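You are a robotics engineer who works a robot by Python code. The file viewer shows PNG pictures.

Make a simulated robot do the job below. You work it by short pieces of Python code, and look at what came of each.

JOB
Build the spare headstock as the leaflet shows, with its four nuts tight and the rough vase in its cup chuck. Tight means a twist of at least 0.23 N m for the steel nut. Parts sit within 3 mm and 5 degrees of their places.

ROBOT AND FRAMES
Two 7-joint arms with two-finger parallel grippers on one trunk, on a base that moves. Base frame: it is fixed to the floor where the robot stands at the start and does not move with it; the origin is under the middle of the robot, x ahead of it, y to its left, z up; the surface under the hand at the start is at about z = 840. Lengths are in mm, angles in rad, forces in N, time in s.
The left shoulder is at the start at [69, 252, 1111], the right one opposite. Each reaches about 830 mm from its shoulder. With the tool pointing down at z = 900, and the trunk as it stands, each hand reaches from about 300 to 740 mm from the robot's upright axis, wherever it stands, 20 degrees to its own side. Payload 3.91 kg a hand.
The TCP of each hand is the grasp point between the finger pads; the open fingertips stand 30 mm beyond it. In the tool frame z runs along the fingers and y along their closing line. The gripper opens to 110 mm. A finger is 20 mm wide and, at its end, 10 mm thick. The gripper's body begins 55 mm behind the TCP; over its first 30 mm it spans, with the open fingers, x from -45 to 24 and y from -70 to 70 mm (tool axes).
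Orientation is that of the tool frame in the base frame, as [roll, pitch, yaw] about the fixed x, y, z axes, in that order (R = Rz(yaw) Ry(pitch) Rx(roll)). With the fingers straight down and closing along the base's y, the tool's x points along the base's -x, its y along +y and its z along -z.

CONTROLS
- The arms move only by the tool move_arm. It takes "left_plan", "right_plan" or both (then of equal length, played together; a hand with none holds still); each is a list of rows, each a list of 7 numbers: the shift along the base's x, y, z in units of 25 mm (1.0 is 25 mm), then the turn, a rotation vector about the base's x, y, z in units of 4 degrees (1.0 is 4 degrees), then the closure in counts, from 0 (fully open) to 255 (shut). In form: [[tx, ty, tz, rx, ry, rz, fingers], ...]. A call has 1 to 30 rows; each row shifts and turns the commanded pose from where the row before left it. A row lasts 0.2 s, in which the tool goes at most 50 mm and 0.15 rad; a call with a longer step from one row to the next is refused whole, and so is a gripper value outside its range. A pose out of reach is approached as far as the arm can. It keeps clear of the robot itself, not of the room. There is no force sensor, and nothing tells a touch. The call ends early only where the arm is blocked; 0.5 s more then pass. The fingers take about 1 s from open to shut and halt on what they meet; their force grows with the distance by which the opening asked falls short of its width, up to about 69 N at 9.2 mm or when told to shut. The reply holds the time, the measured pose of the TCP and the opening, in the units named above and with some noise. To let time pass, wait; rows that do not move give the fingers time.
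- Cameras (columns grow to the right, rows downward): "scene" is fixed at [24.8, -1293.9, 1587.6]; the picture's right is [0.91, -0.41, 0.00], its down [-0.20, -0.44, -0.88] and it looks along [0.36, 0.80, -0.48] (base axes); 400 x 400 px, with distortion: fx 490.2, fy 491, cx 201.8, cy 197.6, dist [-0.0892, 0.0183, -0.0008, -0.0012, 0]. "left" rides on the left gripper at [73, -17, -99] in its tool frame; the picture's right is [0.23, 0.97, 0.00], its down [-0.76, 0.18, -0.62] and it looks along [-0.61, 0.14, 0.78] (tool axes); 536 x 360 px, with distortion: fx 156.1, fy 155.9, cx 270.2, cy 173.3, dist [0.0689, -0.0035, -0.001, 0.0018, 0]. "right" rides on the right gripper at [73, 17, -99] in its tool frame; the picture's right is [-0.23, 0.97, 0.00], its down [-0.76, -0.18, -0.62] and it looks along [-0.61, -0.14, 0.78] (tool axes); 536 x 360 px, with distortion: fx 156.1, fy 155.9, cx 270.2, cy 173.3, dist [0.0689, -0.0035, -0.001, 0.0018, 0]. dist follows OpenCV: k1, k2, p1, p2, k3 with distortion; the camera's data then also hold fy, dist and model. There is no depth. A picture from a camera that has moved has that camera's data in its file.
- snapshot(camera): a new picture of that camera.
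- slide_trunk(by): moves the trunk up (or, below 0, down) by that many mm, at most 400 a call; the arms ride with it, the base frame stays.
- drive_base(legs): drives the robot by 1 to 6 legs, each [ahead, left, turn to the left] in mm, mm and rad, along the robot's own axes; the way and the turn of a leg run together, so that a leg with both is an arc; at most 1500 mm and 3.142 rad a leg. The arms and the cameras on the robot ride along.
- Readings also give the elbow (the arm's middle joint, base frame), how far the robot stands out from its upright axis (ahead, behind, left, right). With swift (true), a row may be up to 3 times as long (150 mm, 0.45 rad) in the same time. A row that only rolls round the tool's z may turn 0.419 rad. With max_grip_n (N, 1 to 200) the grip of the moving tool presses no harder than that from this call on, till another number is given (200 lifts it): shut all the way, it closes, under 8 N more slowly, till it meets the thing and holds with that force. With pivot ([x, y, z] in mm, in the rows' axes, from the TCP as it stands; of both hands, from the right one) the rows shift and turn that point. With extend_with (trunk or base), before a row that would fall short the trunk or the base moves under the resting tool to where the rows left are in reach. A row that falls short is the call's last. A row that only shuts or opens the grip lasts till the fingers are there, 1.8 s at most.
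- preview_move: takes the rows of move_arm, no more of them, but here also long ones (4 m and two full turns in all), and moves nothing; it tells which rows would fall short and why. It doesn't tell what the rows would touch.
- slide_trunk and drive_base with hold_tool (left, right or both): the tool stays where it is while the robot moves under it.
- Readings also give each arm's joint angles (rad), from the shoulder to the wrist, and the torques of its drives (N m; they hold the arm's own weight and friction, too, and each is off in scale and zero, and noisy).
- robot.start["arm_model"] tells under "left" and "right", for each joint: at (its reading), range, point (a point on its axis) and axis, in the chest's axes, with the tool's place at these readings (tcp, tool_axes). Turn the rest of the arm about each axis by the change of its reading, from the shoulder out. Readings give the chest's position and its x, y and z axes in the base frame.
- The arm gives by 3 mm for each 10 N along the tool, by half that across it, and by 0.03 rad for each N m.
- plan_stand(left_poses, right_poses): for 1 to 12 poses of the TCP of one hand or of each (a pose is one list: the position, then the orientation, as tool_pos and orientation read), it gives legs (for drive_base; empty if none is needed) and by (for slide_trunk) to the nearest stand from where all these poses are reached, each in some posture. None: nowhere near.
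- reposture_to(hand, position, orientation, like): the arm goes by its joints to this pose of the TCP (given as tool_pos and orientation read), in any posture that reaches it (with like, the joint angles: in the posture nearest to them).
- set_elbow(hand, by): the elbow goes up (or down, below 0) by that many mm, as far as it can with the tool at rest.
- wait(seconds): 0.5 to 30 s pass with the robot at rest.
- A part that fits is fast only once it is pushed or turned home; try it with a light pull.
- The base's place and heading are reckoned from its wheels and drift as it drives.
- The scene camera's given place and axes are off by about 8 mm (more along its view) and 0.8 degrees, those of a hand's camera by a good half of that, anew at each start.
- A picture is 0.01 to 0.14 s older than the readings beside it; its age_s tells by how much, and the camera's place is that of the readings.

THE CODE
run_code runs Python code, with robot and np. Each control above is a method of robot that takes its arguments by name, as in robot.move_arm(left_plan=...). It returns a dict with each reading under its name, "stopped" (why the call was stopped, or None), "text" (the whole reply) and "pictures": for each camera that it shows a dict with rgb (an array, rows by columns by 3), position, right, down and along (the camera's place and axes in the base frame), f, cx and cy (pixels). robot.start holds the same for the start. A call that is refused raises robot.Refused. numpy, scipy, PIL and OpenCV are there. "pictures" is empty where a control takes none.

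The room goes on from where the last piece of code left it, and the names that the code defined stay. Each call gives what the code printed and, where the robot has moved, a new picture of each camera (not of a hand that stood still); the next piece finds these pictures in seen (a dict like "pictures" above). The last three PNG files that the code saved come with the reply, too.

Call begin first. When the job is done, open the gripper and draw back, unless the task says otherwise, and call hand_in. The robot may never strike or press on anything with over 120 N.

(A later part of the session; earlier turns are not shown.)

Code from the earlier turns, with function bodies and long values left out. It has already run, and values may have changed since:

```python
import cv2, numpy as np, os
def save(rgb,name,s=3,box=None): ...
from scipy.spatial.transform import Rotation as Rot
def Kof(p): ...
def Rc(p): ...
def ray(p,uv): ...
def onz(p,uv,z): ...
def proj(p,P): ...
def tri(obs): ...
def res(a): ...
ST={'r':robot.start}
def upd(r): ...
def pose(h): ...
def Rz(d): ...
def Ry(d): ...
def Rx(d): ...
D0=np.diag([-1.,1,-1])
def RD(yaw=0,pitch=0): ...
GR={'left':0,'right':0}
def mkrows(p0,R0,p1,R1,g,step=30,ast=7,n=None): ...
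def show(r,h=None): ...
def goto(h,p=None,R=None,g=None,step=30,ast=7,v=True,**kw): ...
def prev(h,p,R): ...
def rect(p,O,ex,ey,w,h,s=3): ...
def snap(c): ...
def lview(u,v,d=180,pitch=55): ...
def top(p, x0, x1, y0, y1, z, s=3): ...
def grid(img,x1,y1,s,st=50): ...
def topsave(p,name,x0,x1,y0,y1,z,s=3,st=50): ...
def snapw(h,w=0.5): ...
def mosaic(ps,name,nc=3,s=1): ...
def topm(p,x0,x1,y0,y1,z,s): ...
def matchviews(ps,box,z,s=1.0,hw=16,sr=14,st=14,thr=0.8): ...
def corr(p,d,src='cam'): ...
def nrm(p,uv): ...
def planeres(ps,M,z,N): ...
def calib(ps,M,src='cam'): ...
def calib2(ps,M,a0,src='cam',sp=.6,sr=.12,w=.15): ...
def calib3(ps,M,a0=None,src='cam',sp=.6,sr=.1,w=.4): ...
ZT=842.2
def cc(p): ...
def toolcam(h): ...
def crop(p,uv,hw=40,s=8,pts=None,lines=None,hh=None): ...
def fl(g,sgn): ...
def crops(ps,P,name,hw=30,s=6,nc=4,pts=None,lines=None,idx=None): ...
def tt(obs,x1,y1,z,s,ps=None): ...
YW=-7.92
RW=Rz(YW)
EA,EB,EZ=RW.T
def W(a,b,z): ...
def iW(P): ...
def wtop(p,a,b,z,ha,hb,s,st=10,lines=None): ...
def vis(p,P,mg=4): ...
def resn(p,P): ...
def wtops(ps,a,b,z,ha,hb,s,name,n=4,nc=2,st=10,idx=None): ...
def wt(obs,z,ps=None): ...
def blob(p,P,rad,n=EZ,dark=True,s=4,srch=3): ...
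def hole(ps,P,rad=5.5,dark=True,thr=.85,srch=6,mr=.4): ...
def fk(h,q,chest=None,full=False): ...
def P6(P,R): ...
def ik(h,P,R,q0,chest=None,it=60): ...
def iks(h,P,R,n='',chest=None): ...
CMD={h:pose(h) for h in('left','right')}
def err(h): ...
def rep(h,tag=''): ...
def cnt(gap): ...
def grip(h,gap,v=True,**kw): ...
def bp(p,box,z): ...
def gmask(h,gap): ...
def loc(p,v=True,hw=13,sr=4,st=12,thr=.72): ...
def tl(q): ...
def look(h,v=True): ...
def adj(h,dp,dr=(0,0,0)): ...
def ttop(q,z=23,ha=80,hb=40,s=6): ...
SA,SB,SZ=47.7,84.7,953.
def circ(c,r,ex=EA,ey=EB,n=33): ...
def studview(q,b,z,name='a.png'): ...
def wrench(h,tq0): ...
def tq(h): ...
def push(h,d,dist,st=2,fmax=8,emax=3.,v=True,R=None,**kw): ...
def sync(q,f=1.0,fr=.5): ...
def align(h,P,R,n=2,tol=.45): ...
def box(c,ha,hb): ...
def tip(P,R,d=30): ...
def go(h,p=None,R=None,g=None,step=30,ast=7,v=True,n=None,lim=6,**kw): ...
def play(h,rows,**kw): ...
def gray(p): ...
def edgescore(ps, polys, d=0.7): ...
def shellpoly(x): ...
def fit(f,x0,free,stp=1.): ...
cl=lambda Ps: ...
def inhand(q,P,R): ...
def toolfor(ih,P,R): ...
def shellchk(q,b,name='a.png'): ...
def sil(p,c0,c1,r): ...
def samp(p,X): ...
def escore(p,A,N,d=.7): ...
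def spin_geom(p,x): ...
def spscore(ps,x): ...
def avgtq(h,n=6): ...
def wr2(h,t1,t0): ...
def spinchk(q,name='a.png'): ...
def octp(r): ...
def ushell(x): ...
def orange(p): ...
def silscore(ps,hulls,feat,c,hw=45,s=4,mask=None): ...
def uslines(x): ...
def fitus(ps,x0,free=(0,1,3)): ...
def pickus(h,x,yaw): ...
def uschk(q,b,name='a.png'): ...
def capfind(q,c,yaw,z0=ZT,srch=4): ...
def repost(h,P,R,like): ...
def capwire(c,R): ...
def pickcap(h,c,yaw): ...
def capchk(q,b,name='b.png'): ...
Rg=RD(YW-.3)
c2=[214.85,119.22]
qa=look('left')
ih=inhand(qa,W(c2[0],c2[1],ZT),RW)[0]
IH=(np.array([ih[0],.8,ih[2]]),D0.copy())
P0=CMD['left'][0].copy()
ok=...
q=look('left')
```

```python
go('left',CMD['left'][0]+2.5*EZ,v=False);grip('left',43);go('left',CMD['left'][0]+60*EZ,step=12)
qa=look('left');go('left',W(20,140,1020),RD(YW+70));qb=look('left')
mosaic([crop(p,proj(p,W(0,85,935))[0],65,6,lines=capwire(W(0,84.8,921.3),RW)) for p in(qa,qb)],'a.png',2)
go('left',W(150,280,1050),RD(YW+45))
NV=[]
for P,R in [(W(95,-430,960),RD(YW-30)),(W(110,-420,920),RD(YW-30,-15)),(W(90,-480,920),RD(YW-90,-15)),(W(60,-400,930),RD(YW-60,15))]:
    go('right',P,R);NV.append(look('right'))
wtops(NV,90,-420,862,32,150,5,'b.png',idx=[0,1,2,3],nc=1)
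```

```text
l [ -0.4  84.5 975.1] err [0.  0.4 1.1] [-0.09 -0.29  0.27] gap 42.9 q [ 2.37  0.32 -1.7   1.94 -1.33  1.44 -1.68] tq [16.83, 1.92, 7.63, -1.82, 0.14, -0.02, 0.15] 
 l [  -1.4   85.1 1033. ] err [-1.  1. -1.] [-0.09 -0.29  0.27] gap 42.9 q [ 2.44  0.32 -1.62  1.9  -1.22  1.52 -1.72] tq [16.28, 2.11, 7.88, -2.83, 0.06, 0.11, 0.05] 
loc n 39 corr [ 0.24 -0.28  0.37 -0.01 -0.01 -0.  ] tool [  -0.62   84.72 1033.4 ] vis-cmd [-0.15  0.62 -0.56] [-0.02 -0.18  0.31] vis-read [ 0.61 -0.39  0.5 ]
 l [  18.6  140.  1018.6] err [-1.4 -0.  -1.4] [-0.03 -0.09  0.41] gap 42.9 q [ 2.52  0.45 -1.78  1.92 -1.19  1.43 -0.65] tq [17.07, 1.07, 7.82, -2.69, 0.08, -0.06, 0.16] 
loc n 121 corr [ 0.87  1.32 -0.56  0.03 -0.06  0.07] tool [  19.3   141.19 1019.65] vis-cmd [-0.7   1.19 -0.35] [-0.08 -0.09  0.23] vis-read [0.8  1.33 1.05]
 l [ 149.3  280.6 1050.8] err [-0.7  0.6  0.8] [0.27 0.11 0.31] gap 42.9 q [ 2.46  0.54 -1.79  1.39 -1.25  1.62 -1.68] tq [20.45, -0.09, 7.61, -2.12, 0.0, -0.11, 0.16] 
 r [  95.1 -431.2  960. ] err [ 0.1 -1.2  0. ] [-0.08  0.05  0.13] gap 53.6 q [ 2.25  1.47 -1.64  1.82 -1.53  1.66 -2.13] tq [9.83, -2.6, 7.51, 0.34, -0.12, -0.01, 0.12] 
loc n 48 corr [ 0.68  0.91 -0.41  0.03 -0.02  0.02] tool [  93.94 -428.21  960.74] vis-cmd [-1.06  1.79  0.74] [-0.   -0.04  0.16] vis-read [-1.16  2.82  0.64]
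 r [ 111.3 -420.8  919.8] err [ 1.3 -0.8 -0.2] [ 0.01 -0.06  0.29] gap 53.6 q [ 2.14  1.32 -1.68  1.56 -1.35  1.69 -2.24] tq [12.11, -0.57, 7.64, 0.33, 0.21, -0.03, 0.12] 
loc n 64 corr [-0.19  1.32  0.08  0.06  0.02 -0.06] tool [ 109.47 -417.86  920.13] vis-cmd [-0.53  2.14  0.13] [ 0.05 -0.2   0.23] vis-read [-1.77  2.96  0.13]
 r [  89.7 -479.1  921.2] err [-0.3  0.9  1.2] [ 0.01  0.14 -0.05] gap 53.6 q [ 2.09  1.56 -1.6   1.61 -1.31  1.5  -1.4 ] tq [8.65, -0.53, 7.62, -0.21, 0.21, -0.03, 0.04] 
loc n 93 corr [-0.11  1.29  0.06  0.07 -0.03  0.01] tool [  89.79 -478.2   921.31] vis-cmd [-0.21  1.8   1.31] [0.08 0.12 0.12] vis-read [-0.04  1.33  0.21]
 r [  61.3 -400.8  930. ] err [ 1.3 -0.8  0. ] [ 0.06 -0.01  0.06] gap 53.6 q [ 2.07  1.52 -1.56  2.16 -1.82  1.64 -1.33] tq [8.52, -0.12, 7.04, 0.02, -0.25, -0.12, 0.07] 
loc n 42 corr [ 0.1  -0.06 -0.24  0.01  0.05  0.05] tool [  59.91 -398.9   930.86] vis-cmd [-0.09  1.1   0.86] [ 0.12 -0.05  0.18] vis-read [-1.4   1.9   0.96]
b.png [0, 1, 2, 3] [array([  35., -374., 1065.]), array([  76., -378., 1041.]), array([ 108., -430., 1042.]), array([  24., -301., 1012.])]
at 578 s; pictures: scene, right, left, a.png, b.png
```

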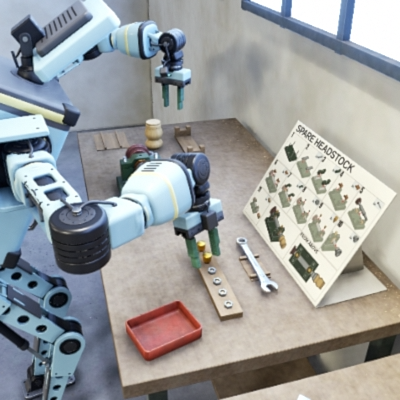

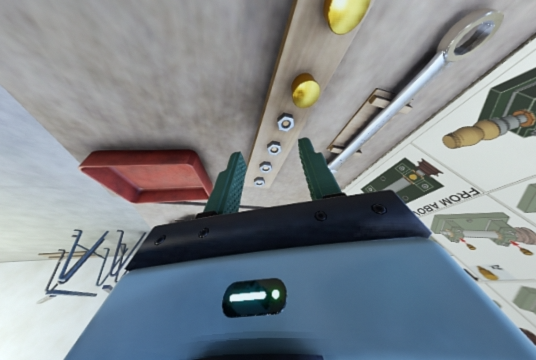

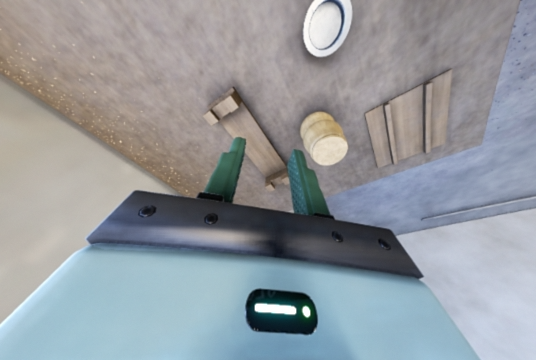

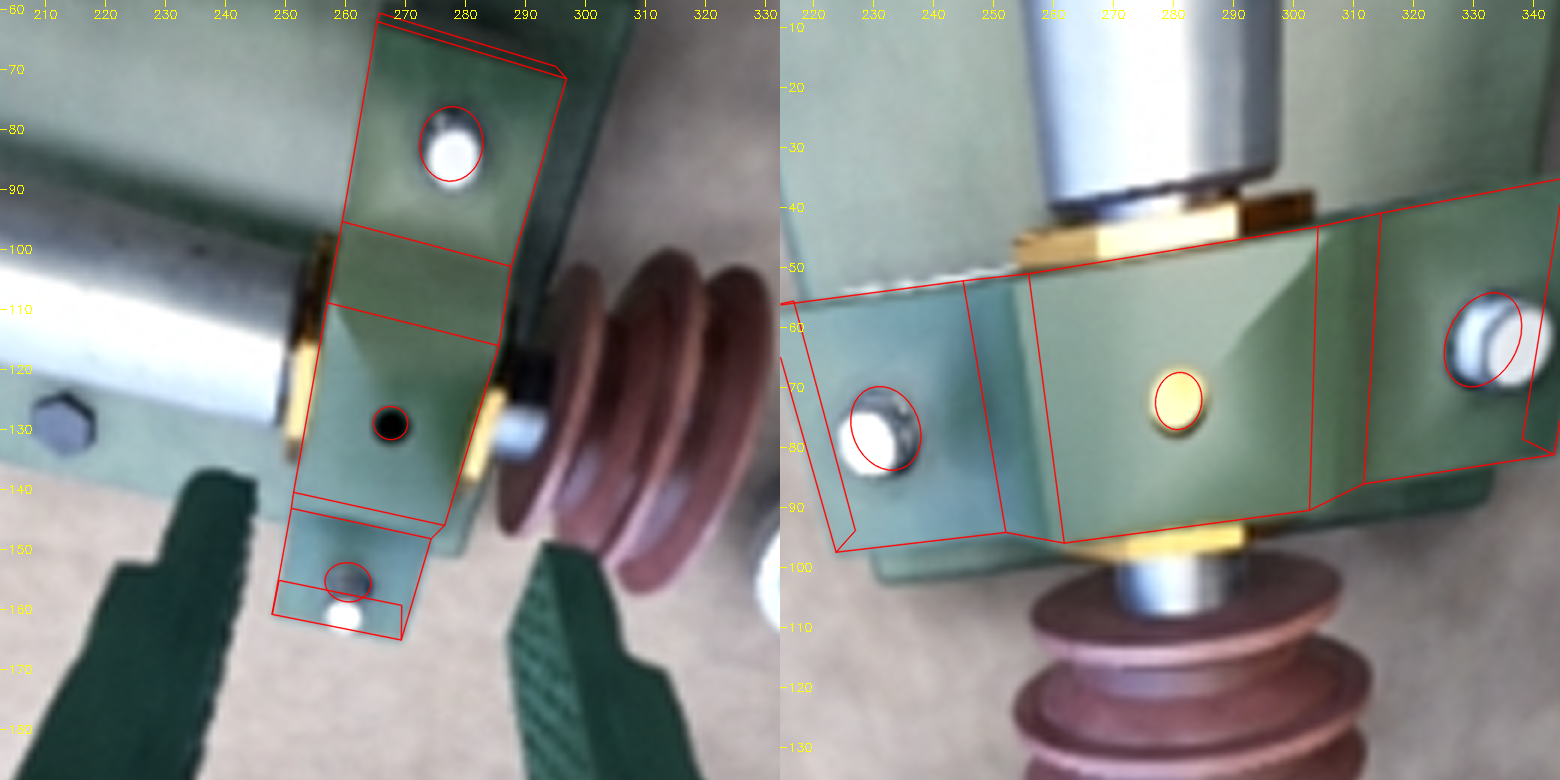

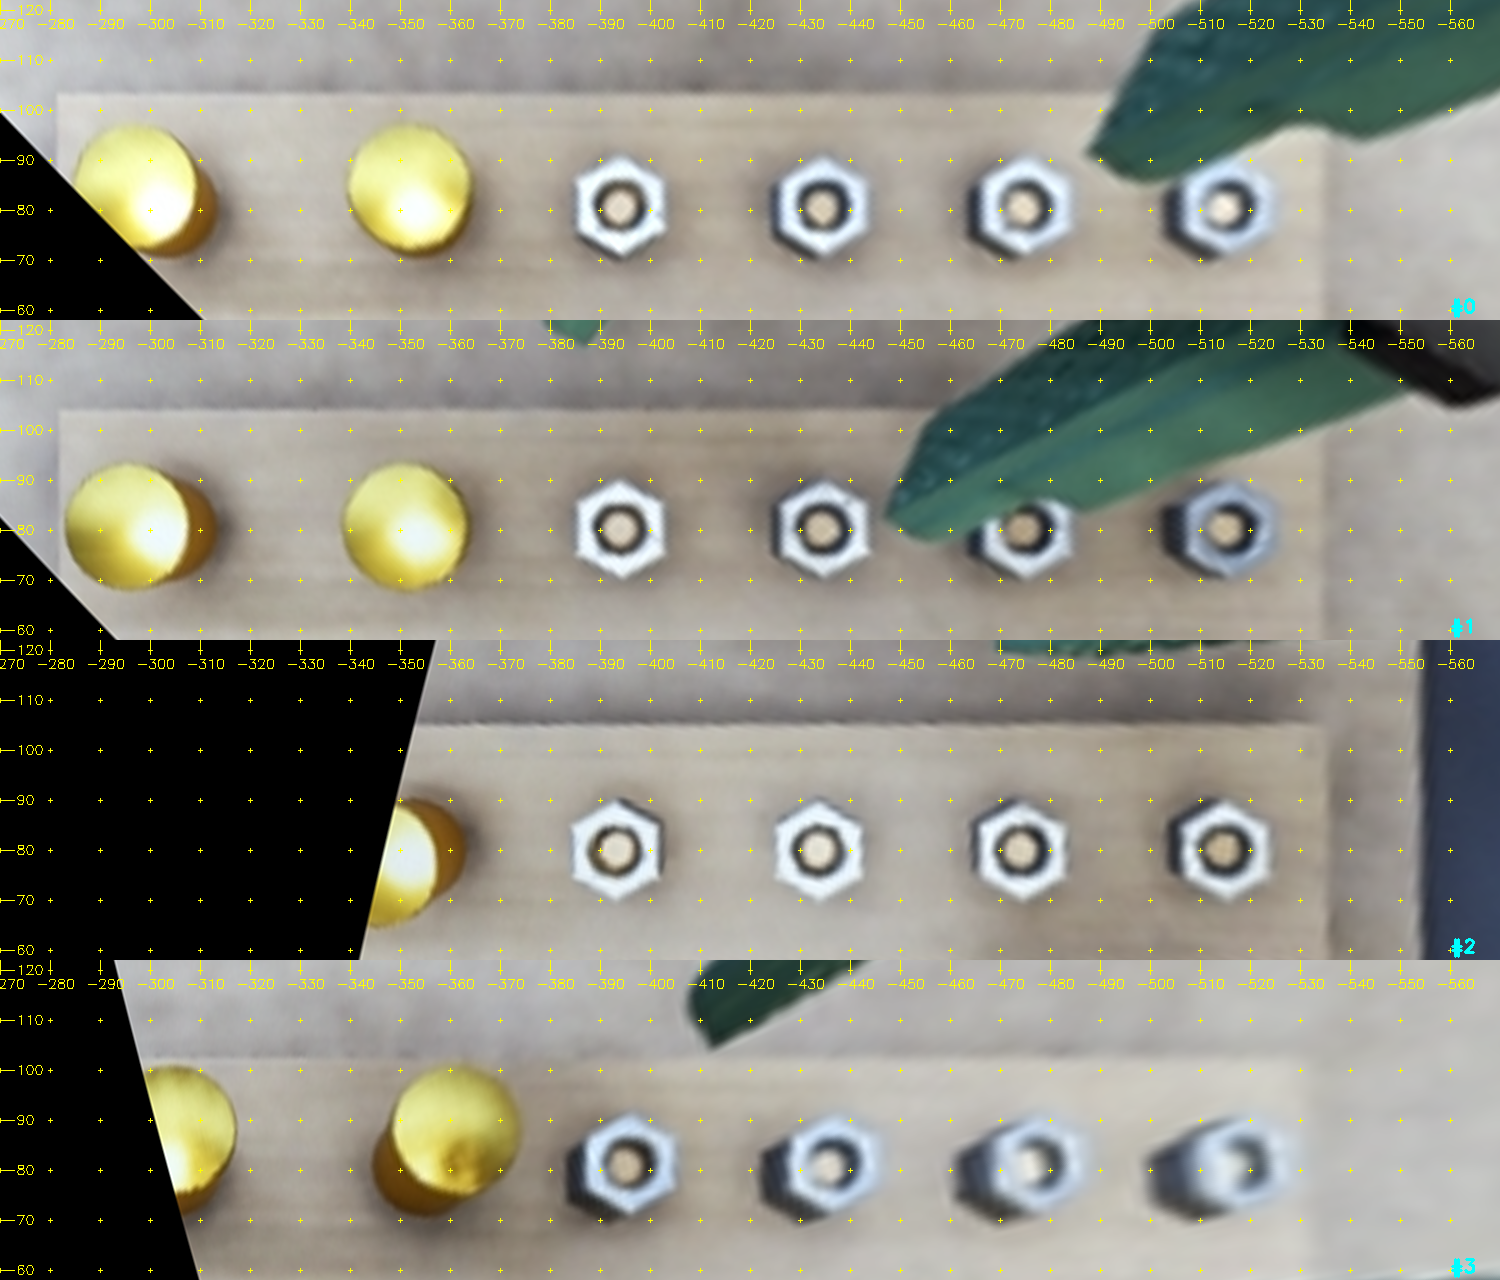

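```python
def hexp(a,b,z,af,ang):
    t=np.radians(ang+60*np.arange(7))[:,None];return W(a,b,z)+af/1.732*(np.cos(t)*EA+np.sin(t)*EB)
def hexscore(ps,x,hole=True):
    a,b,z,af,ang=x[:5];H=hexp(a,b,z,af,ang);A=[];N=[]
    for i in range(6):
        n=np.cross(H[i+1]-H[i],EZ);n/=np.linalg.norm(n)
        for t in(.15,.32,.5,.68,.85):A.append(H[i]+(H[i+1]-H[i])*t);N.append(n)
    if hole:
        C=circ(W(a,b,z),x[5],n=17)[:-1];A+=list(C);N+=list((C-W(a,b,z))/x[5])
    return sum(escore(p,np.array(A),np.array(N),.6) for p in ps)/len(ps)
NUT=[]
for b in(-393.5,-433.7,-474,-514.3):
    x,s=fit(lambda x:hexscore(NV,x),[80.2,b,864,17,0,5.2],range(6),.6);print(x,s);NUT.append(x)
x=NUT[0]
mosaic([crop(p,proj(p,W(*x[:3]))[0],20,12,lines=[hexp(*x[:5]),hexp(x[0],x[1],x[2]-8,*x[3:5])]) for p in NV]+[crop(p,proj(p,W(*NUT[2][:3]))[0],20,12,lines=[hexp(*NUT[2][:5]),hexp(*NUT[2][:2],NUT[2][2]-8,*x[3:5])]) for p in NV],'a.png',4)
```

```text
[  80.24 -393.69  865.13   16.57   -0.61    5.31] 359.3829505772542
[  80.21 -433.63  865.1    16.42    0.7     5.41] 303.0480023581446
[  80.16 -473.43  865.27   16.47   -0.25    5.37] 185.60257570691007
[  80.18 -514.14  863.79   15.99   -0.47    5.65] 108.14228270583544
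at 578 s; pictures: a.png
```

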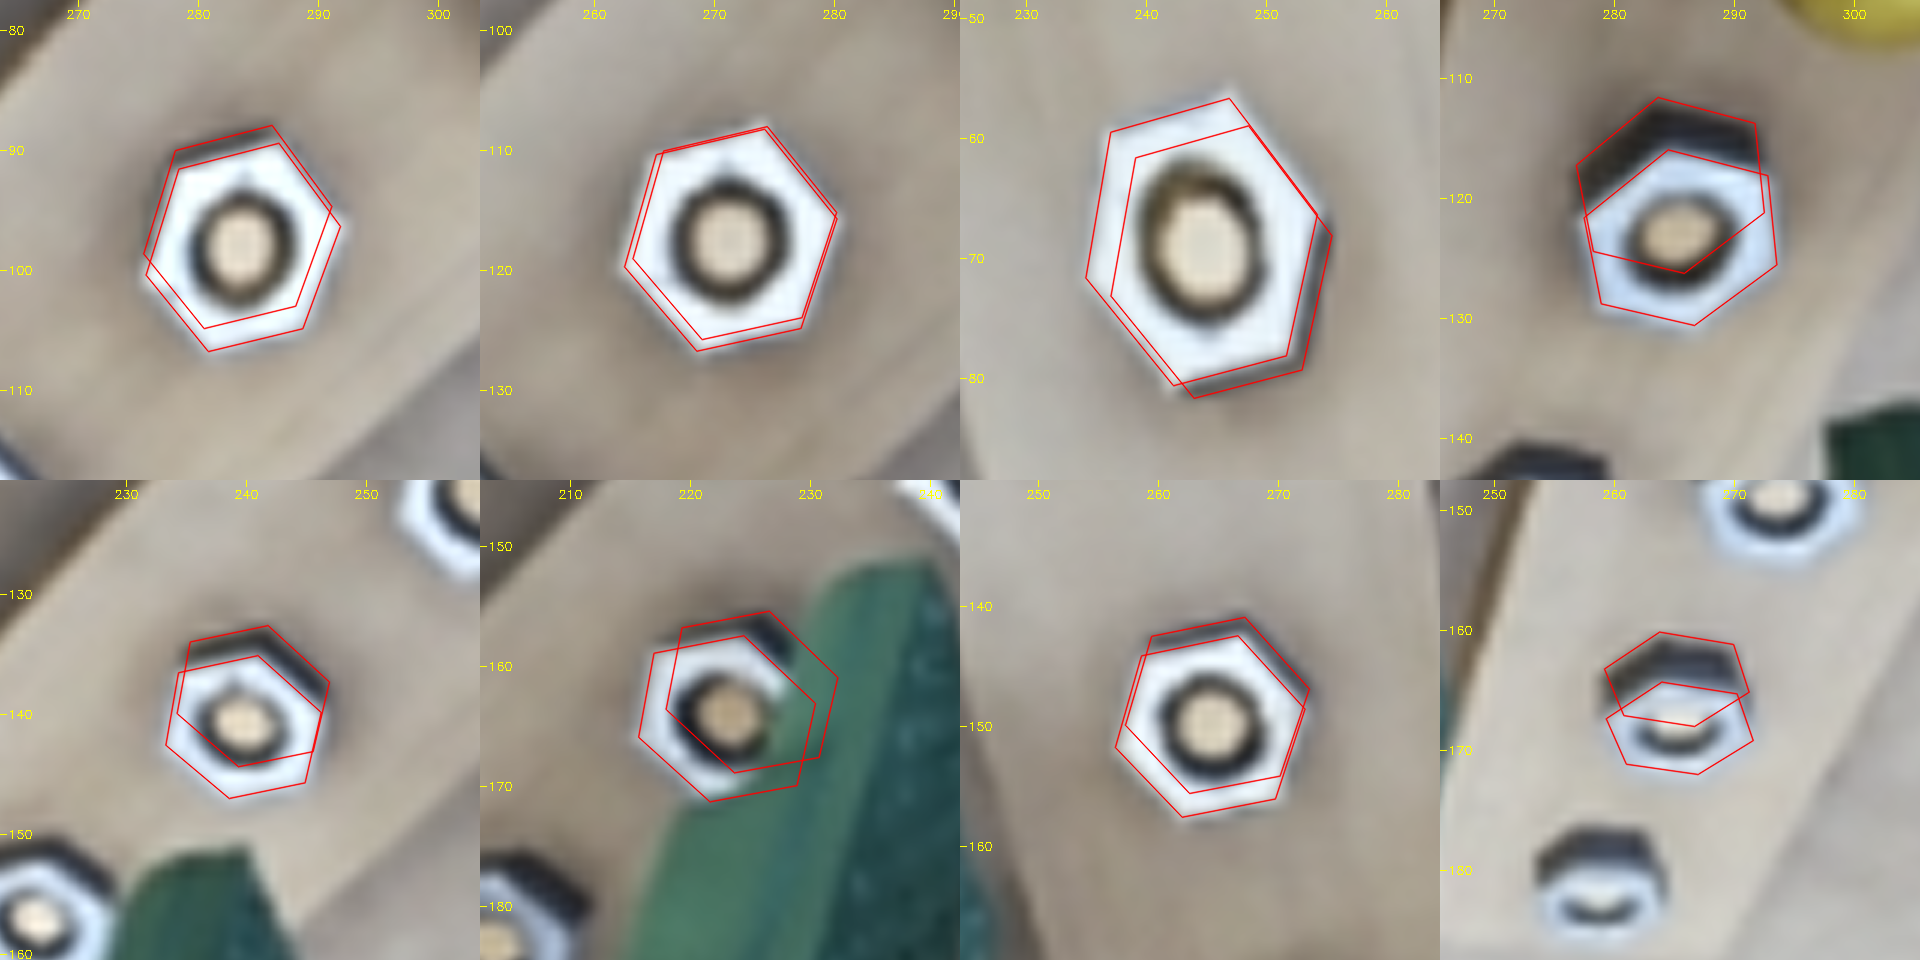

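```python
go('left',W(120,350,1060),RD(YW+45))
NB=[-393.65,-433.6,-473.5,-513.5];NZ=865.1
def picknut(i,h='right',yaw=-60):
    Rg=RD(YW+yaw);c=W(80.2,NB[i],0)
    go(h,c+960*EZ,Rg,g=cnt(29),v=False)
    q=align(h,c+903*EZ,Rg,1,.5)
    q['mask']=gmask(h,q['gap'])
    x,s=fit(lambda x:hexscore([q],x),[80.2,NB[i],NZ,16.5,0,5.3],[0,1,4],.6);print('nut',x,s)
    assert s>150 and abs(x[4])<6
    d=W(*x[:3])-q['vp'];d[2]=0
    go(h,CMD[h][0]+d+(889.3-q['vp'][2])*EZ,step=7,v=False);qa=look(h)
    go(h,g=255,max_grip_n=45);go(h,CMD[h][0]+14*EZ,step=4,v=False);go(h,CMD[h][0]+40*EZ,step=15);qb=look(h)
    x0=x.copy();x0[2]=NZ+qb['vp'][2]-qa['vp'][2];x0[:2]=iW(qb['vp'])[:2]
    xh,s=fit(lambda x:hexscore([qb],x),x0,[0,1,4],.5);print('held',xh,s)
    mosaic([crop(qa,proj(qa,W(*x[:3]))[0],25,12,lines=[hexp(*x[:5])]),crop(qb,proj(qb,W(*xh[:3]))[0],25,12,lines=[hexp(*xh[:5]),circ(W(*xh[:3]),5.3)])],'a.png',2)
    ih=inhand(qb,W(*xh[:3]),RW)[0];print('in hand',ih);return ih
ihn=picknut(0)
```

```text
l [ 119.3  351.8 1059.4] err [-0.7  1.8 -0.6] [ 0.23 -0.1   0.43] gap 42.9 q [ 2.49  0.73 -1.78  1.49 -1.28  1.67 -1.75] tq [18.95, -2.21, 7.81, -2.17, 0.14, 0.07, 0.16] 
loc n 70 corr [ 0.74  0.54 -0.81  0.03 -0.03  0.05] tool [  79.31 -392.56  903.94] vis-cmd [-0.89  1.09  0.94] [-0.01 -0.1   0.04] vis-read [0.1  1.92 0.74]
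loc n 65 corr [ 0.88  0.75  0.31  0.02  0.01 -0.01] tool [  80.09 -393.85  902.83] vis-cmd [-0.11 -0.2  -0.17] [-0.01 -0.    0.07] vis-read [-0.13  2.1  -0.17]
nut [  80.13 -393.68  865.1    16.5     0.61    5.3 ] 318.3325827698371
loc n 58 corr [ 1.49  0.86  0.28 -0.    0.03  0.04] tool [  80.03 -393.1   889.38] vis-cmd [-0.2   0.38 -0.09] [ 0.02 -0.09  0.05] vis-read [-0.31  2.23  0.58]
 r [  80.4 -395.4  888.8] err [ 0.1 -2.  -0.7] [ 0.07 -0.13 -0.01] gap 15.7 q [ 1.96  1.46 -1.55  1.94 -1.62  1.49 -1.48] tq [10.07, 1.45, 6.97, 0.46, -0.03, -0.07, 0.09] 
 r [  80.2 -395.5  942.3] err [-0.1 -2.  -1.2] [ 0.07 -0.13 -0.01] gap 16.1 q [ 2.03  1.47 -1.45  1.94 -1.55  1.64 -1.48] tq [10.49, 0.68, 7.78, 0.46, 0.03, -0.03, 0.11] 
loc n 90 corr [1.14 0.74 0.44 0.04 0.01 0.02] tool [  80.05 -393.52  943.23] vis-cmd [-0.19 -0.04 -0.24] [ 0.03 -0.11  0.03] vis-read [-0.22  2.02  1.23]
held [  80.84 -394.62  918.95   16.5    -1.23    5.3 ] 60.2223708075564
in hand [-1.34  0.09 24.29]
at 588 s; pictures: scene, right, left, a.png
```

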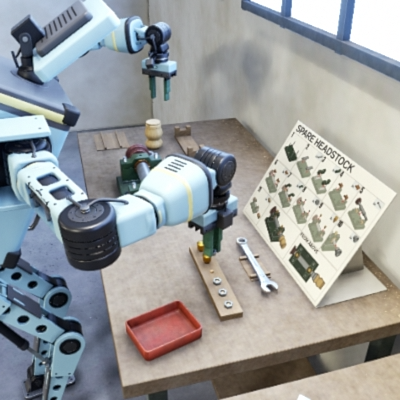

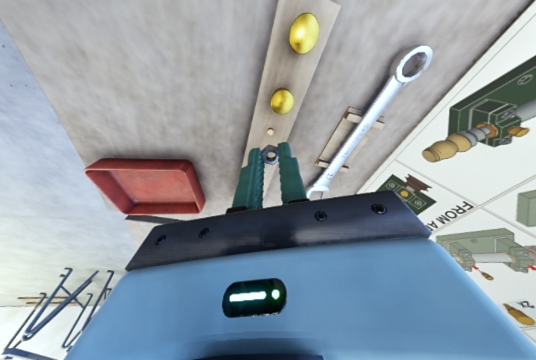

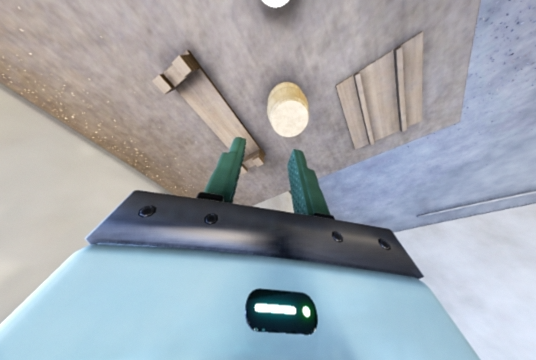

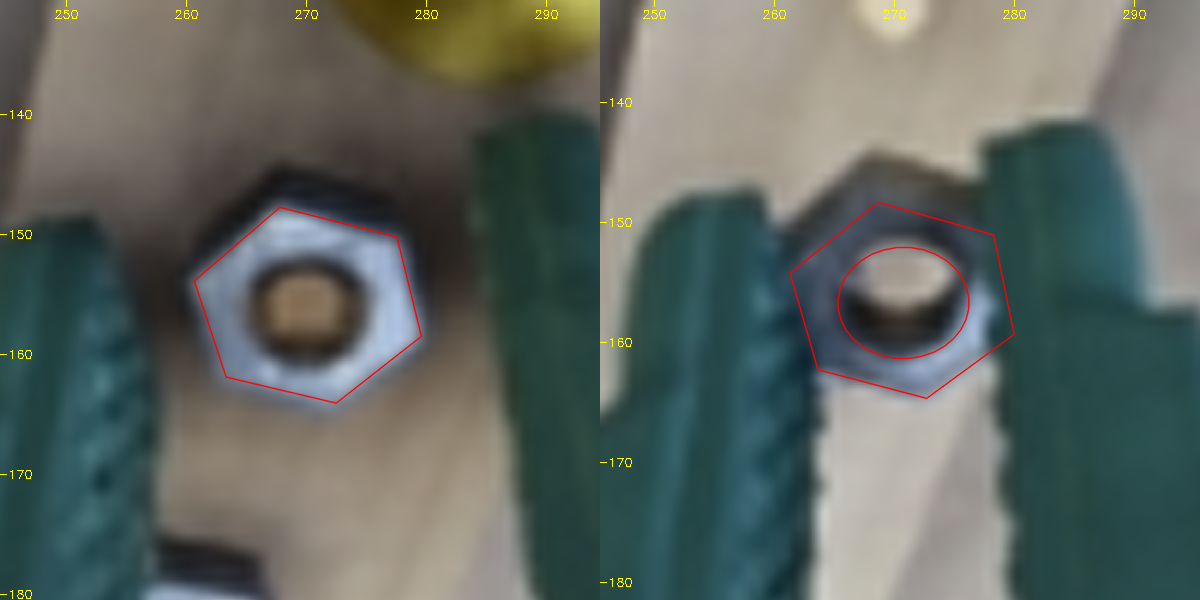

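```python
ihn=np.array([-.55,-.1,24.3])
def studaim(h,S,ih,R,zh=1005,tol=.3,n=2):
    P=S-R@ih;P[2]=zh
    go(h,P,R,step=15,v=False)
    for i in range(n+1):
        q=look(h,False)
        Q,mx=blob(q,S,4,dark=False,srch=3)
        N=q['vp']+q['vR']@ih;d=Q-N;d[2]=0
        print('stud',iW(Q),'%.2f'%mx,'nut',iW(N),'d',d@RW,'tilt',Rot.from_matrix(q['vR']@R.T).as_rotvec()*57.3@RW)
        if mx<.6: d=S-N;d[2]=0
        adj(h,(0,0,(q['vp'][2]-CMD[h][0][2])*.6))
        go(h,CMD[h][0]+d*.9,v=False)
        if np.linalg.norm(d)<tol:break
    save(crop(q,(270,145),30,12,lines=[circ(Q,4),circ(N,5.3)]),'b.png',1)
    return q
go('right',W(80,-394,1020),v=False);go('right',W(SA,-SB-30,1020),RD(YW+60))
q=studaim('right',W(SA,-SB,SZ),ihn,RD(YW+60))
```

```text
r [  47.8 -117.6 1019. ] err [ 0.1 -2.9 -1. ] [-0.05 -0.21  0.26] gap 16.1 q [ 2.14  0.79 -1.36  2.08 -1.4   1.78 -2.74] tq [14.81, -0.08, 7.24, -0.68, -0.05, -0.14, 0.12] 
stud [ 47.46 -85.33 953.  ] 0.87 nut [ 48.65 -85.32 980.15] d [-1.19 -0.01  0.  ] tilt [ 0.14 -0.29  0.14]
stud [ 46.92 -85.4  953.  ] 0.73 nut [ 47.52 -85.93 980.26] d [-0.59  0.53  0.  ] tilt [ 0.06 -0.19  0.13]
stud [ 47.12 -85.49 953.  ] 0.73 nut [ 47.49 -85.8  980.31] d [-0.37  0.31  0.  ] tilt [ 0.05 -0.19  0.14]
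at 597 s; pictures: scene, right, b.png
```

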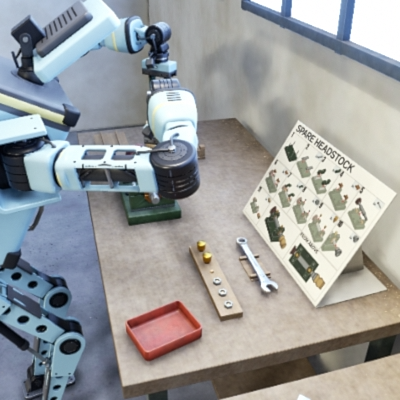

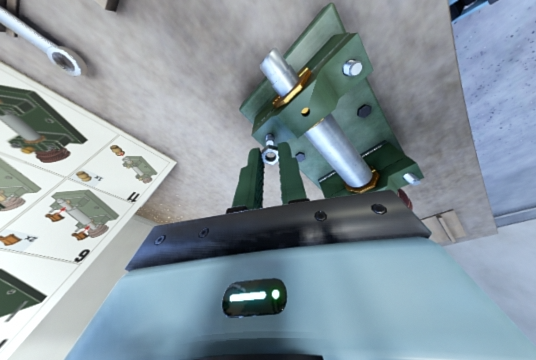

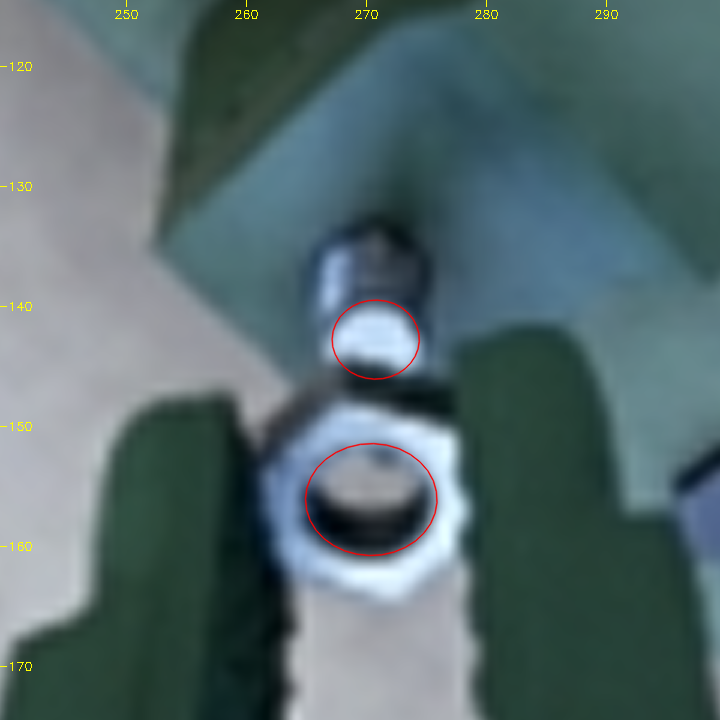

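```python
go('right',CMD['right'][0]+.25*EA+.4*EB,v=False)
go('right',np.r_[CMD['right'][0][:2],990],step=8)
push('right',-EZ,14,1,fmax=5,emax=2.5)
q=look('right');print('nut bottom',q['vp'][2]-32.8)
save(crop(q,(270,150),30,12,lines=[circ(W(SA,-85,SZ),4),circ(q['vp']+q['vR']@ihn,5.3)]),'b.png',1)
```

```text
r [ 45.6 -86.5 990.9] err [-0.1 -2.5  0.9] [-0.05 -0.21  0.15] gap 16.1 q [ 2.11  0.7  -1.38  2.07 -1.45  1.74 -2.67] tq [15.96, 0.25, 6.92, -0.41, -0.1, -0.12, 0.08] 
  [ 45.7 -84.  989. ] err [ 0.7 -1.7  0.1] [-0.1 -0.2  0.2] F [0. 0. 0.] M [0. 0. 0.]
  [ 45.7 -84.  988. ] err [ 0.9 -3.2 -0.3] [-0.1 -0.2  0.2] F [-0.6 -0.4  0.1] M [ 0.05 -0.11  0.02]
  [ 45.7 -84.  987. ] err [ 1.3 -1.8  0. ] [-0.1 -0.2  0.2] F [-1.1 -0.3  0.3] M [ 0.05 -0.19 -0.04]
  [ 45.7 -84.  986. ] err [ 0.6 -1.4 -2. ] [-0.1 -0.2  0.2] F [-0.8 -0.4  0.6] M [ 0.06 -0.1  -0.03]
  [ 45.7 -84.  985. ] err [-0.3 -1.5 -1.6] [-0.1 -0.2  0.2] F [-0.8 -0.5 -0. ] M [ 0.07 -0.18 -0.01]
  [ 45.7 -84.  984. ] err [-0.4 -1.5 -0.6] [-0.1 -0.2  0.2] F [-1.6 -0.8 -0.8] M [ 0.18 -0.38  0.  ]
  [ 45.7 -84.  983. ] err [ 1.4 -1.8  1.3] [ 0.  -0.3  0.2] F [-0.2 -0.8  0.9] M [ 0.1  -0.18  0.  ]
  [ 45.7 -84.  982. ] err [ 1.5 -1.8 -0.7] [-0.1 -0.2  0.2] F [-0.4  0.   0. ] M [-0.13 -0.29 -0.  ]
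  [ 45.7 -84.  981. ] err [ 2.4 -1.9 -1. ] [-0.1 -0.2  0.2] F [-1.2 -0.2 -0.1] M [-0.02 -0.39 -0.04]
  [ 45.7 -84.  980. ] err [ 2.4 -1.9  0. ] [-0.1 -0.2  0.2] F [-1.2 -0.7 -0.4] M [ 0.17 -0.37 -0.01]
  [ 45.7 -84.  979. ] err [ 0.7 -2.3 -0.1] [ 0.  -0.3  0.2] F [-0.7 -0.5  0.9] M [ 0.07 -0.11 -0.03]
  [ 45.7 -84.  978. ] err [ 1.3 -1.7  0.3] [-0.1 -0.2  0.2] F [0.2 0.1 0.1] M [-0.03  0.02 -0.02]
  [ 45.7 -84.  977. ] err [ 1.4 -2.8 -0.8] [-0.1 -0.2  0.2] F [-0.7 -1.   0.2] M [ 0.12 -0.25 -0.01]
  [ 45.7 -84.  976. ] err [ 1.8 -2.4 -0.5] [-0.1 -0.2  0.2] F [ 0.5 -2.5 -0.9] M [ 0.55 -0.01  0.03]
loc n 119 corr [ 1.1   0.3  -0.19 -0.03 -0.03  0.03] tool [ 47.41 -85.12 975.8 ] vis-cmd [ 1.75 -1.14 -0.2 ] [-0.05 -0.26  0.09] vis-read [0.05 1.31 0.3 ]
nut bottom 942.9952835732552
at 605 s; pictures: scene, right, b.png
```

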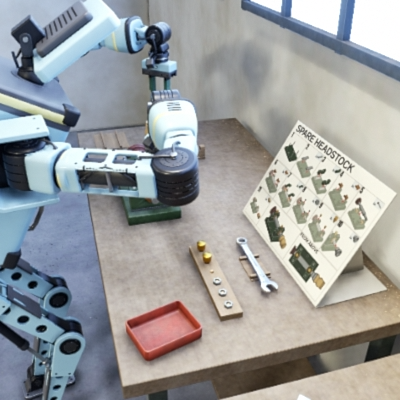

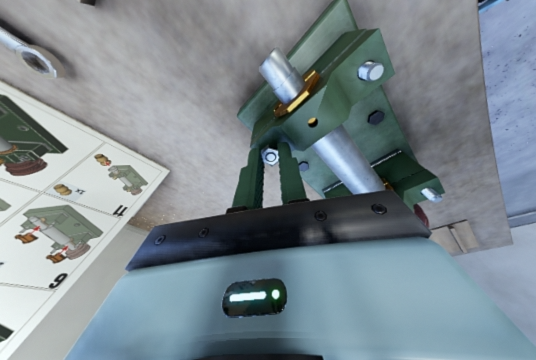

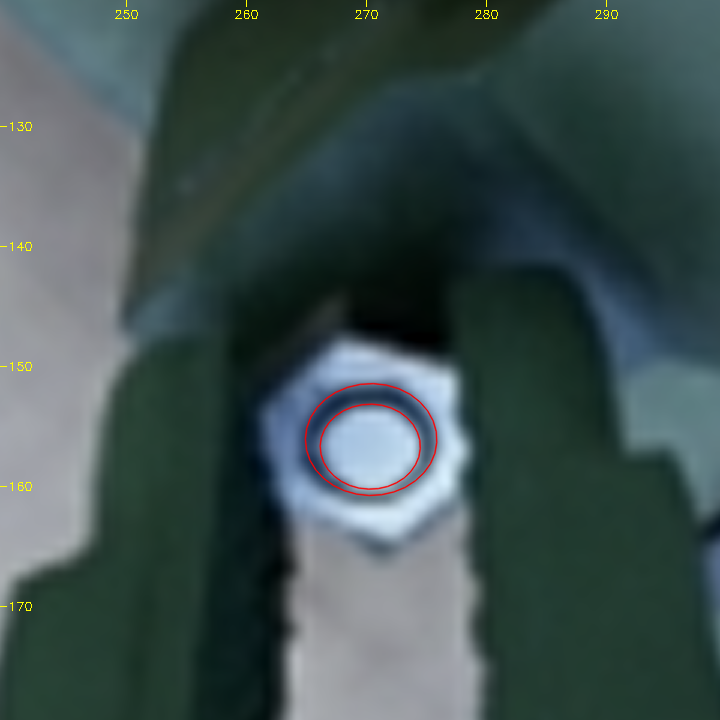

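```python
push('right',-EZ,4.2,.7,fmax=5,emax=2.5)
q=look('right');print('nut bottom',q['vp'][2]-32.8)
save(crop(q,(270,150),30,12,lines=[circ(W(SA,-85,SZ),4),circ(q['vp']+q['vR']@ihn,5.3)]),'b.png',1)
```

```text
[ 45.7 -84.  975.3] err [ 1.7 -2.5  0.2] [-0.1 -0.2  0.2] F [0. 0. 0.] M [0. 0. 0.]
  [ 45.7 -84.  974.6] err [ 1.7 -2.5  0.9] [-0.1 -0.3  0.2] F [2.3 1.3 4.4] M [-0.41  0.18  0.07]
  [ 45.7 -84.  973.9] err [ 1.7 -2.5  1.6] [-0.1 -0.3  0.2] F [ 0.5 -0.4  5.9] M [-0.07 -0.11  0.05]
  contact
loc n 122 corr [ 1.18  0.14 -0.08  0.01 -0.01  0.03] tool [ 47.46 -85.19 975.89] vis-cmd [ 1.81 -1.21  1.99] [-0.04 -0.35  0.08] vis-read [0.1  1.24 0.39]
nut bottom 943.0943841300646
at 606 s; pictures: scene, b.png
```

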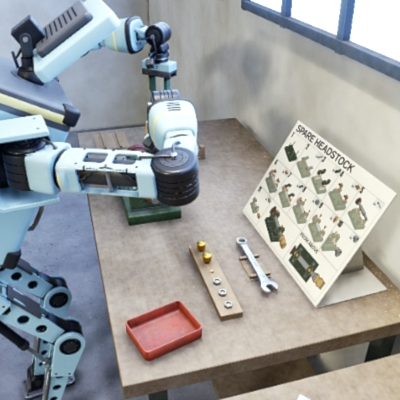

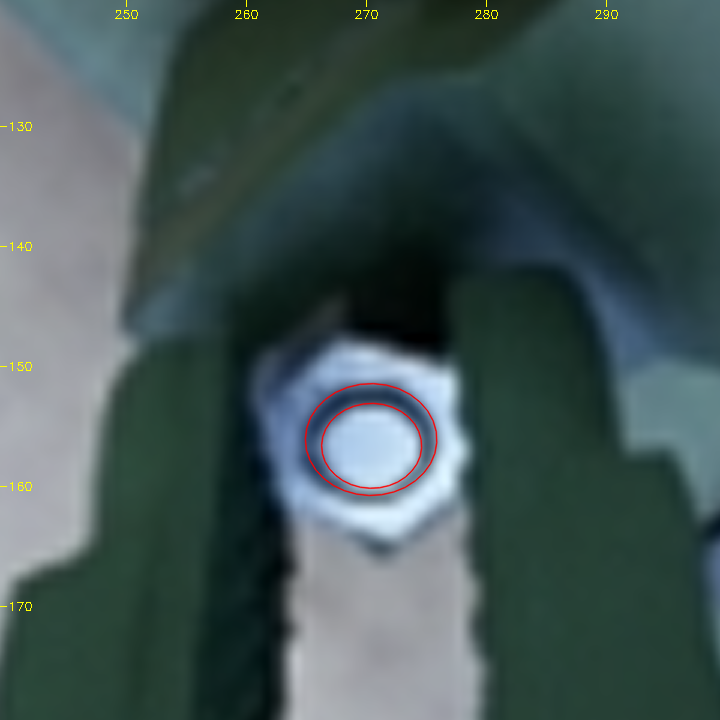

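```python
def yawof(R): 
    v=RW.T@(-R[:,0]);return np.degrees(np.arctan2(v[1],v[0]))
def turn(h,d,dz=0,ast=15,**kw):
    p,R=CMD[h];return go(h,p+dz*EZ,Rz(d)@R,ast=ast,v=False,**kw)
def log(h,t0=None):
    e=err(h);w=wrench(h,t0) if t0 is not None else np.zeros(6);r=ST['r']
    print('yaw %.0f'%yawof(CMD[h][1]),'zc %.1f'%CMD[h][0][2],'err',e[0].round(1),e[1].round(2),'F',w[:3].round(1),'t7',r[h+'_joint torques'][6],'gap',r[h+'_finger_gap'],'q7',r[h+'_joint angles'][6])
t0=tq('right')
for i in range(10):
    turn('right',-30);log('right',t0)
    if abs(err('right')[1][2])>1:break
q=look('right');print('nut bottom',q['vp'][2]-32.8)
save(crop(q,(270,150),30,12,lines=[circ(W(SA,-85,SZ),4),circ(q['vp']+q['vR']@ihn,5.3)]),'b.png',1)
```

```text
yaw 30 zc 973.9 err [ 1.5 -2.2  1.4] [-0.1  -0.12  0.18] F [-1.3  0.4 -0.2] t7 0.1 gap 15.9 q7 -2.154
yaw -0 zc 973.9 err [ 1.5 -2.5  0.8] [-0.15 -0.06  0.09] F [-0.6  2.8  1.6] t7 0.1 gap 15.9 q7 -1.634
yaw -30 zc 973.9 err [ 1.6 -2.2  0.7] [-0.12 -0.13  0.13] F [ 0.1  5.3 -0.1] t7 0.12 gap 15.9 q7 -1.11
yaw -60 zc 973.9 err [ 1.8 -2.   0.5] [0.17 0.06 0.39] F [ 2.   4.4 -1.1] t7 0.18 gap 15.9 q7 -0.59
yaw -90 zc 973.9 err [ 1.7 -0.6  0.9] [ 0.34 -0.03  0.02] F [ 0.2  2.5 -1.3] t7 0.16 gap 15.9 q7 -0.066
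yaw -120 zc 973.9 err [ 2.  -0.7  0.8] [ 0.25 -0.25 -0.06] F [-0.   2.6 -0.7] t7 0.16 gap 15.9 q7 0.461
yaw -150 zc 973.9 err [ 2.2 -1.   0.6] [ 0.45 -0.14  0.09] F [-0.7  0.5 -1.1] t7 0.15 gap 15.9 q7 0.976
yaw -180 zc 973.9 err [ 2.5 -2.3 -0.3] [ 0.21 -0.52 -0.04] F [1.4 0.4 0.1] t7 0.18 gap 15.9 q7 1.504
yaw 150 zc 973.9 err [ 2.5 -2.8 -0.4] [ 0.18 -0.44 -0.01] F [ 0.2 -1.8 -1.2] t7 0.09 gap 15.9 q7 2.026
yaw 120 zc 973.9 err [ 2.2 -2.9 -0.6] [ 0.12 -0.43  0.14] F [ 1.2  0.3 -3.1] t7 0.09 gap 15.9 q7 2.546
loc n 165 corr [-0.09 -0.16 -0.   -0.04 -0.11 -0.11] tool [ 47.94 -85.35 974.29] vis-cmd [ 2.28 -1.37  0.39] [ 0.12 -0.39 -0.05] vis-read [0.11 1.52 0.99]
nut bottom 941.4922221848242
at 615 s; pictures: scene, right, b.png
```

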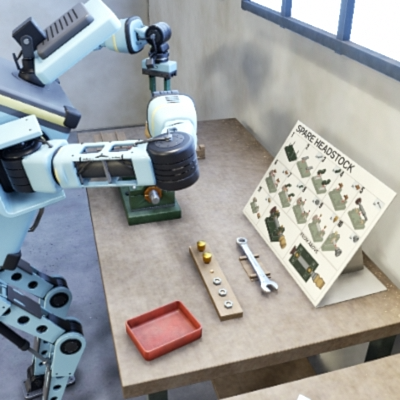

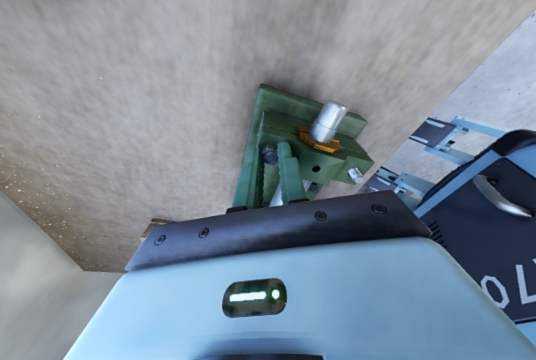

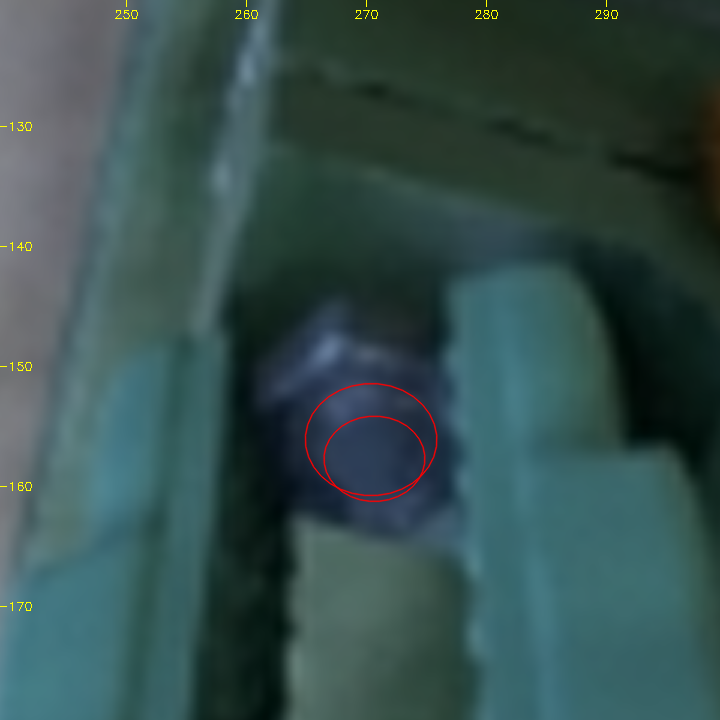

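```python
def setyaw(h,yaw,z=None,g=None,ast=22):
    d=yaw-YA[h];p,R=CMD[h];n=int(max(1,np.ceil(abs(d)/ast)))
    if g is not None:GR[h]=g
    if abs(d)>170:
        setyaw(h,YA[h]+d/2,None,g,ast);return setyaw(h,yaw,z,g,ast)
    go(h,np.r_[p[:2],p[2] if z is None else z],Rz(d)@R,n=n,v=False);YA[h]=yaw
YA={'right':-240}
def zto(h,z,**kw): return go(h,np.r_[CMD[h][0][:2],z],v=False,step=6,**kw)
grip('right',20,v=False);zto('right',981);grip('right',26,v=False);setyaw('right',0)
q=look('right');save(crop(q,(270,150),30,12,lines=[circ(W(SA,-85,SZ),4),hexp(SA,-85,949.8,16.5,0)]),'a.png',1)
zto('right',974);go('right',g=255,v=False);t0=tq('right');log('right',t0)
for i in range(6):
    turn('right',-30,-.1);YA['right']-=30;log('right',t0)
    if abs(err('right')[1][2])>.8:break
q=look('right')
save(crop(q,(270,150),30,12,lines=[circ(W(SA,-85,SZ),4)]),'b.png',1)
```

```text
loc n 145 corr [ 1.36  0.47  0.05 -0.02 -0.02 -0.04] tool [ 46.68 -84.66 981.19] vis-cmd [ 1.03 -0.69  0.19] [0.01 0.05 0.05] vis-read [0.04 1.67 0.09]
yaw -0 zc 974.0 err [ 1.2 -1.6 -1.1] [ 0.09  0.23 -0.02] F [0. 0. 0.] t7 0.09 gap 15.8 q7 -1.628
yaw -30 zc 973.9 err [ 1.5 -1.6 -0.9] [0.12 0.13 0.07] F [-0.1  0.   1.1] t7 0.14 gap 15.8 q7 -1.105
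yaw -60 zc 973.8 err [ 2.3 -0.7 -0.5] [ 0.08  0.09 -0.01] F [ 0.   2.  -0.5] t7 0.12 gap 15.8 q7 -0.581
yaw -90 zc 973.7 err [ 1.5 -0.6 -0.6] [ 0.23 -0.09 -0.03] F [ 3.   5.9 -0.1] t7 0.13 gap 15.8 q7 -0.061
yaw -120 zc 973.6 err [ 2.9 -0.7  0.8] [ 0.37 -0.04  0.06] F [ 2.7  3.6 -3.4] t7 0.13 gap 15.8 q7 0.457
yaw -150 zc 973.5 err [ 2.9 -1.4 -0.9] [ 0.42 -0.09 -0.31] F [ 4.5  1.3 -0.8] t7 0.13 gap 15.8 q7 0.986
yaw -180 zc 973.4 err [ 4.4 -2.6 -1. ] [ 0.43 -0.46 -0.27] F [ 4.7 -0.8 -3.1] t7 0.11 gap 15.8 q7 1.508
loc n 180 corr [-0.12  0.51  0.08  0.01  0.03  0.  ] tool [ 49.02 -85.24 973.68] vis-cmd [ 3.37 -1.26  0.28] [ 0.42 -0.5  -0.28] vis-read [-0.98  1.33  1.28]
at 629 s; pictures: scene, right, a.png, b.png
```

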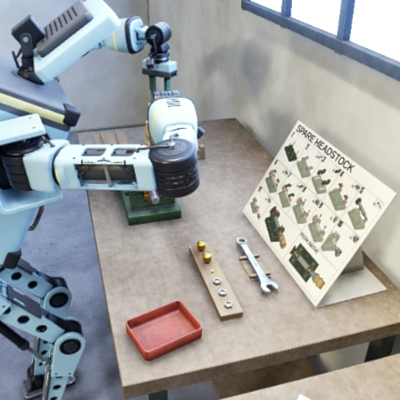

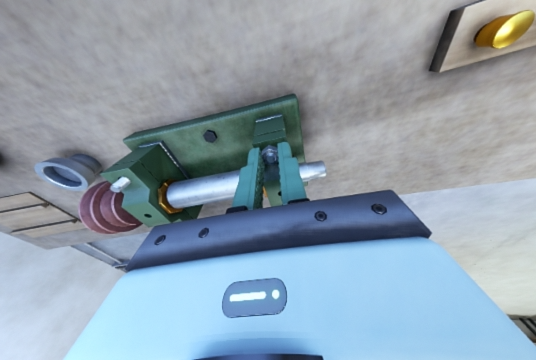

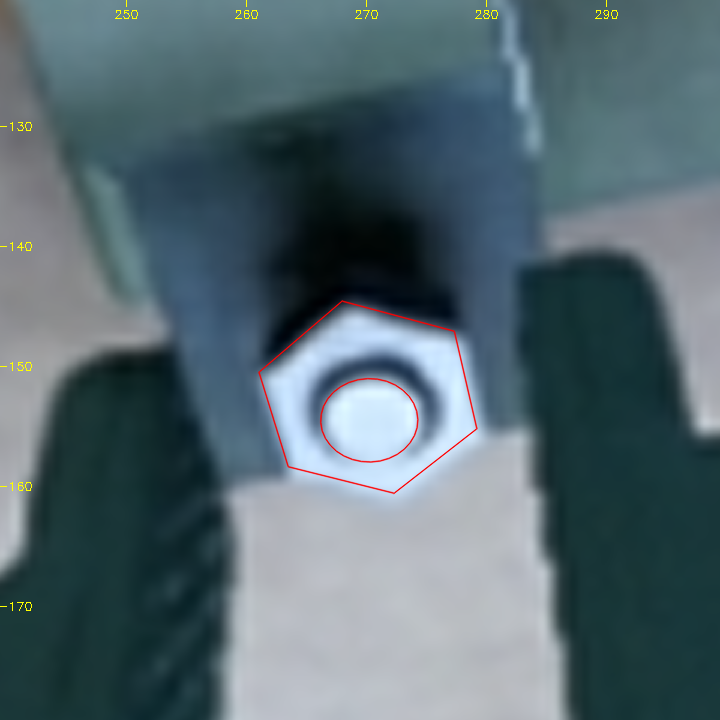

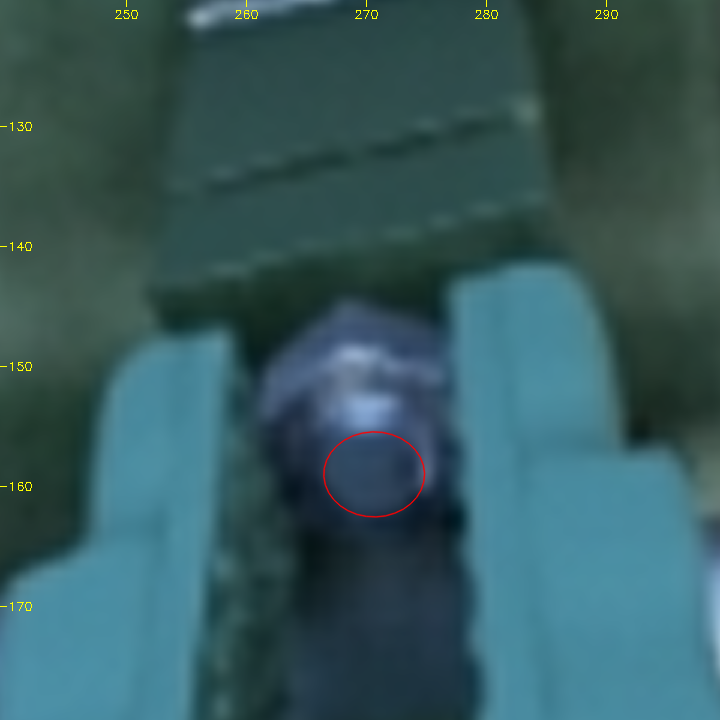

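```python
def stroke(h,y0,y1,zg,zup=981,st=30,dxy=None,lim=.7,v=False,see=None,gp=26):
    grip(h,gp,v=False);zto(h,zup)
    if dxy is not None: go(h,CMD[h][0]+RW@np.r_[dxy,0],v=False)
    setyaw(h,y0)
    q=look(h,False) if see else None
    zto(h,zg);go(h,g=255,v=False);t0=tq(h);e0=err(h)[1][2];L=[]
    while YA[h]>y1+1e-6:
        d=min(st,YA[h]-y1);turn(h,-d,-d/240,lim=12);YA[h]-=d
        e=err(h);L.append((YA[h],e[1][2]-e0,tq(h)[6],ST['r'][h+'_finger_gap'],*e[0]))
        if v:log(h,t0)
        if e[1][2]-e0>lim or ST['r'][h+'_finger_gap']>17.2:print('resistance');print(np.array(L));return False,q
    L=np.array(L);print('stroke',y0,y1,'lag',L[:,1],'t7',L[:,2],'gap',L[[0,-1],3],'ez',L[[0,-1],6]);return True,q
QQ=[]
for i in range(3):
    ok,q=stroke('right',0,-180,974,dxy=[1.1,.1] if i==0 else None,see=True);QQ.append(q)
    if not ok:break
mosaic([crop(q,(270,152),20,12,lines=[circ(W(SA,-85,SZ),4),hexp(SA,-85,949.5-.75*i,16.5,0)]) for i,q in enumerate(QQ)],'a.png',3)
```

```text
stroke 0 -180 lag [-0.19  0.01 -0.13  0.14  0.06  0.15] t7 [0.14 0.14 0.14 0.13 0.15 0.13] gap [16. 16.] ez [0.73 1.05]
stroke 0 -180 lag [-0.08  0.24 -0.13 -0.03 -0.23 -0.08] t7 [0.15 0.1  0.12 0.14 0.14 0.14] gap [15.8 15.8] ez [0.62 0.65]
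stroke 0 -180 lag [-0.19 -0.28  0.22  0.2   0.23  0.55] t7 [0.11 0.12 0.43 0.49 0.27 0.43] gap [16.   9.1] ez [0.92 2.75]
at 668 s; pictures: scene, right, a.png
```

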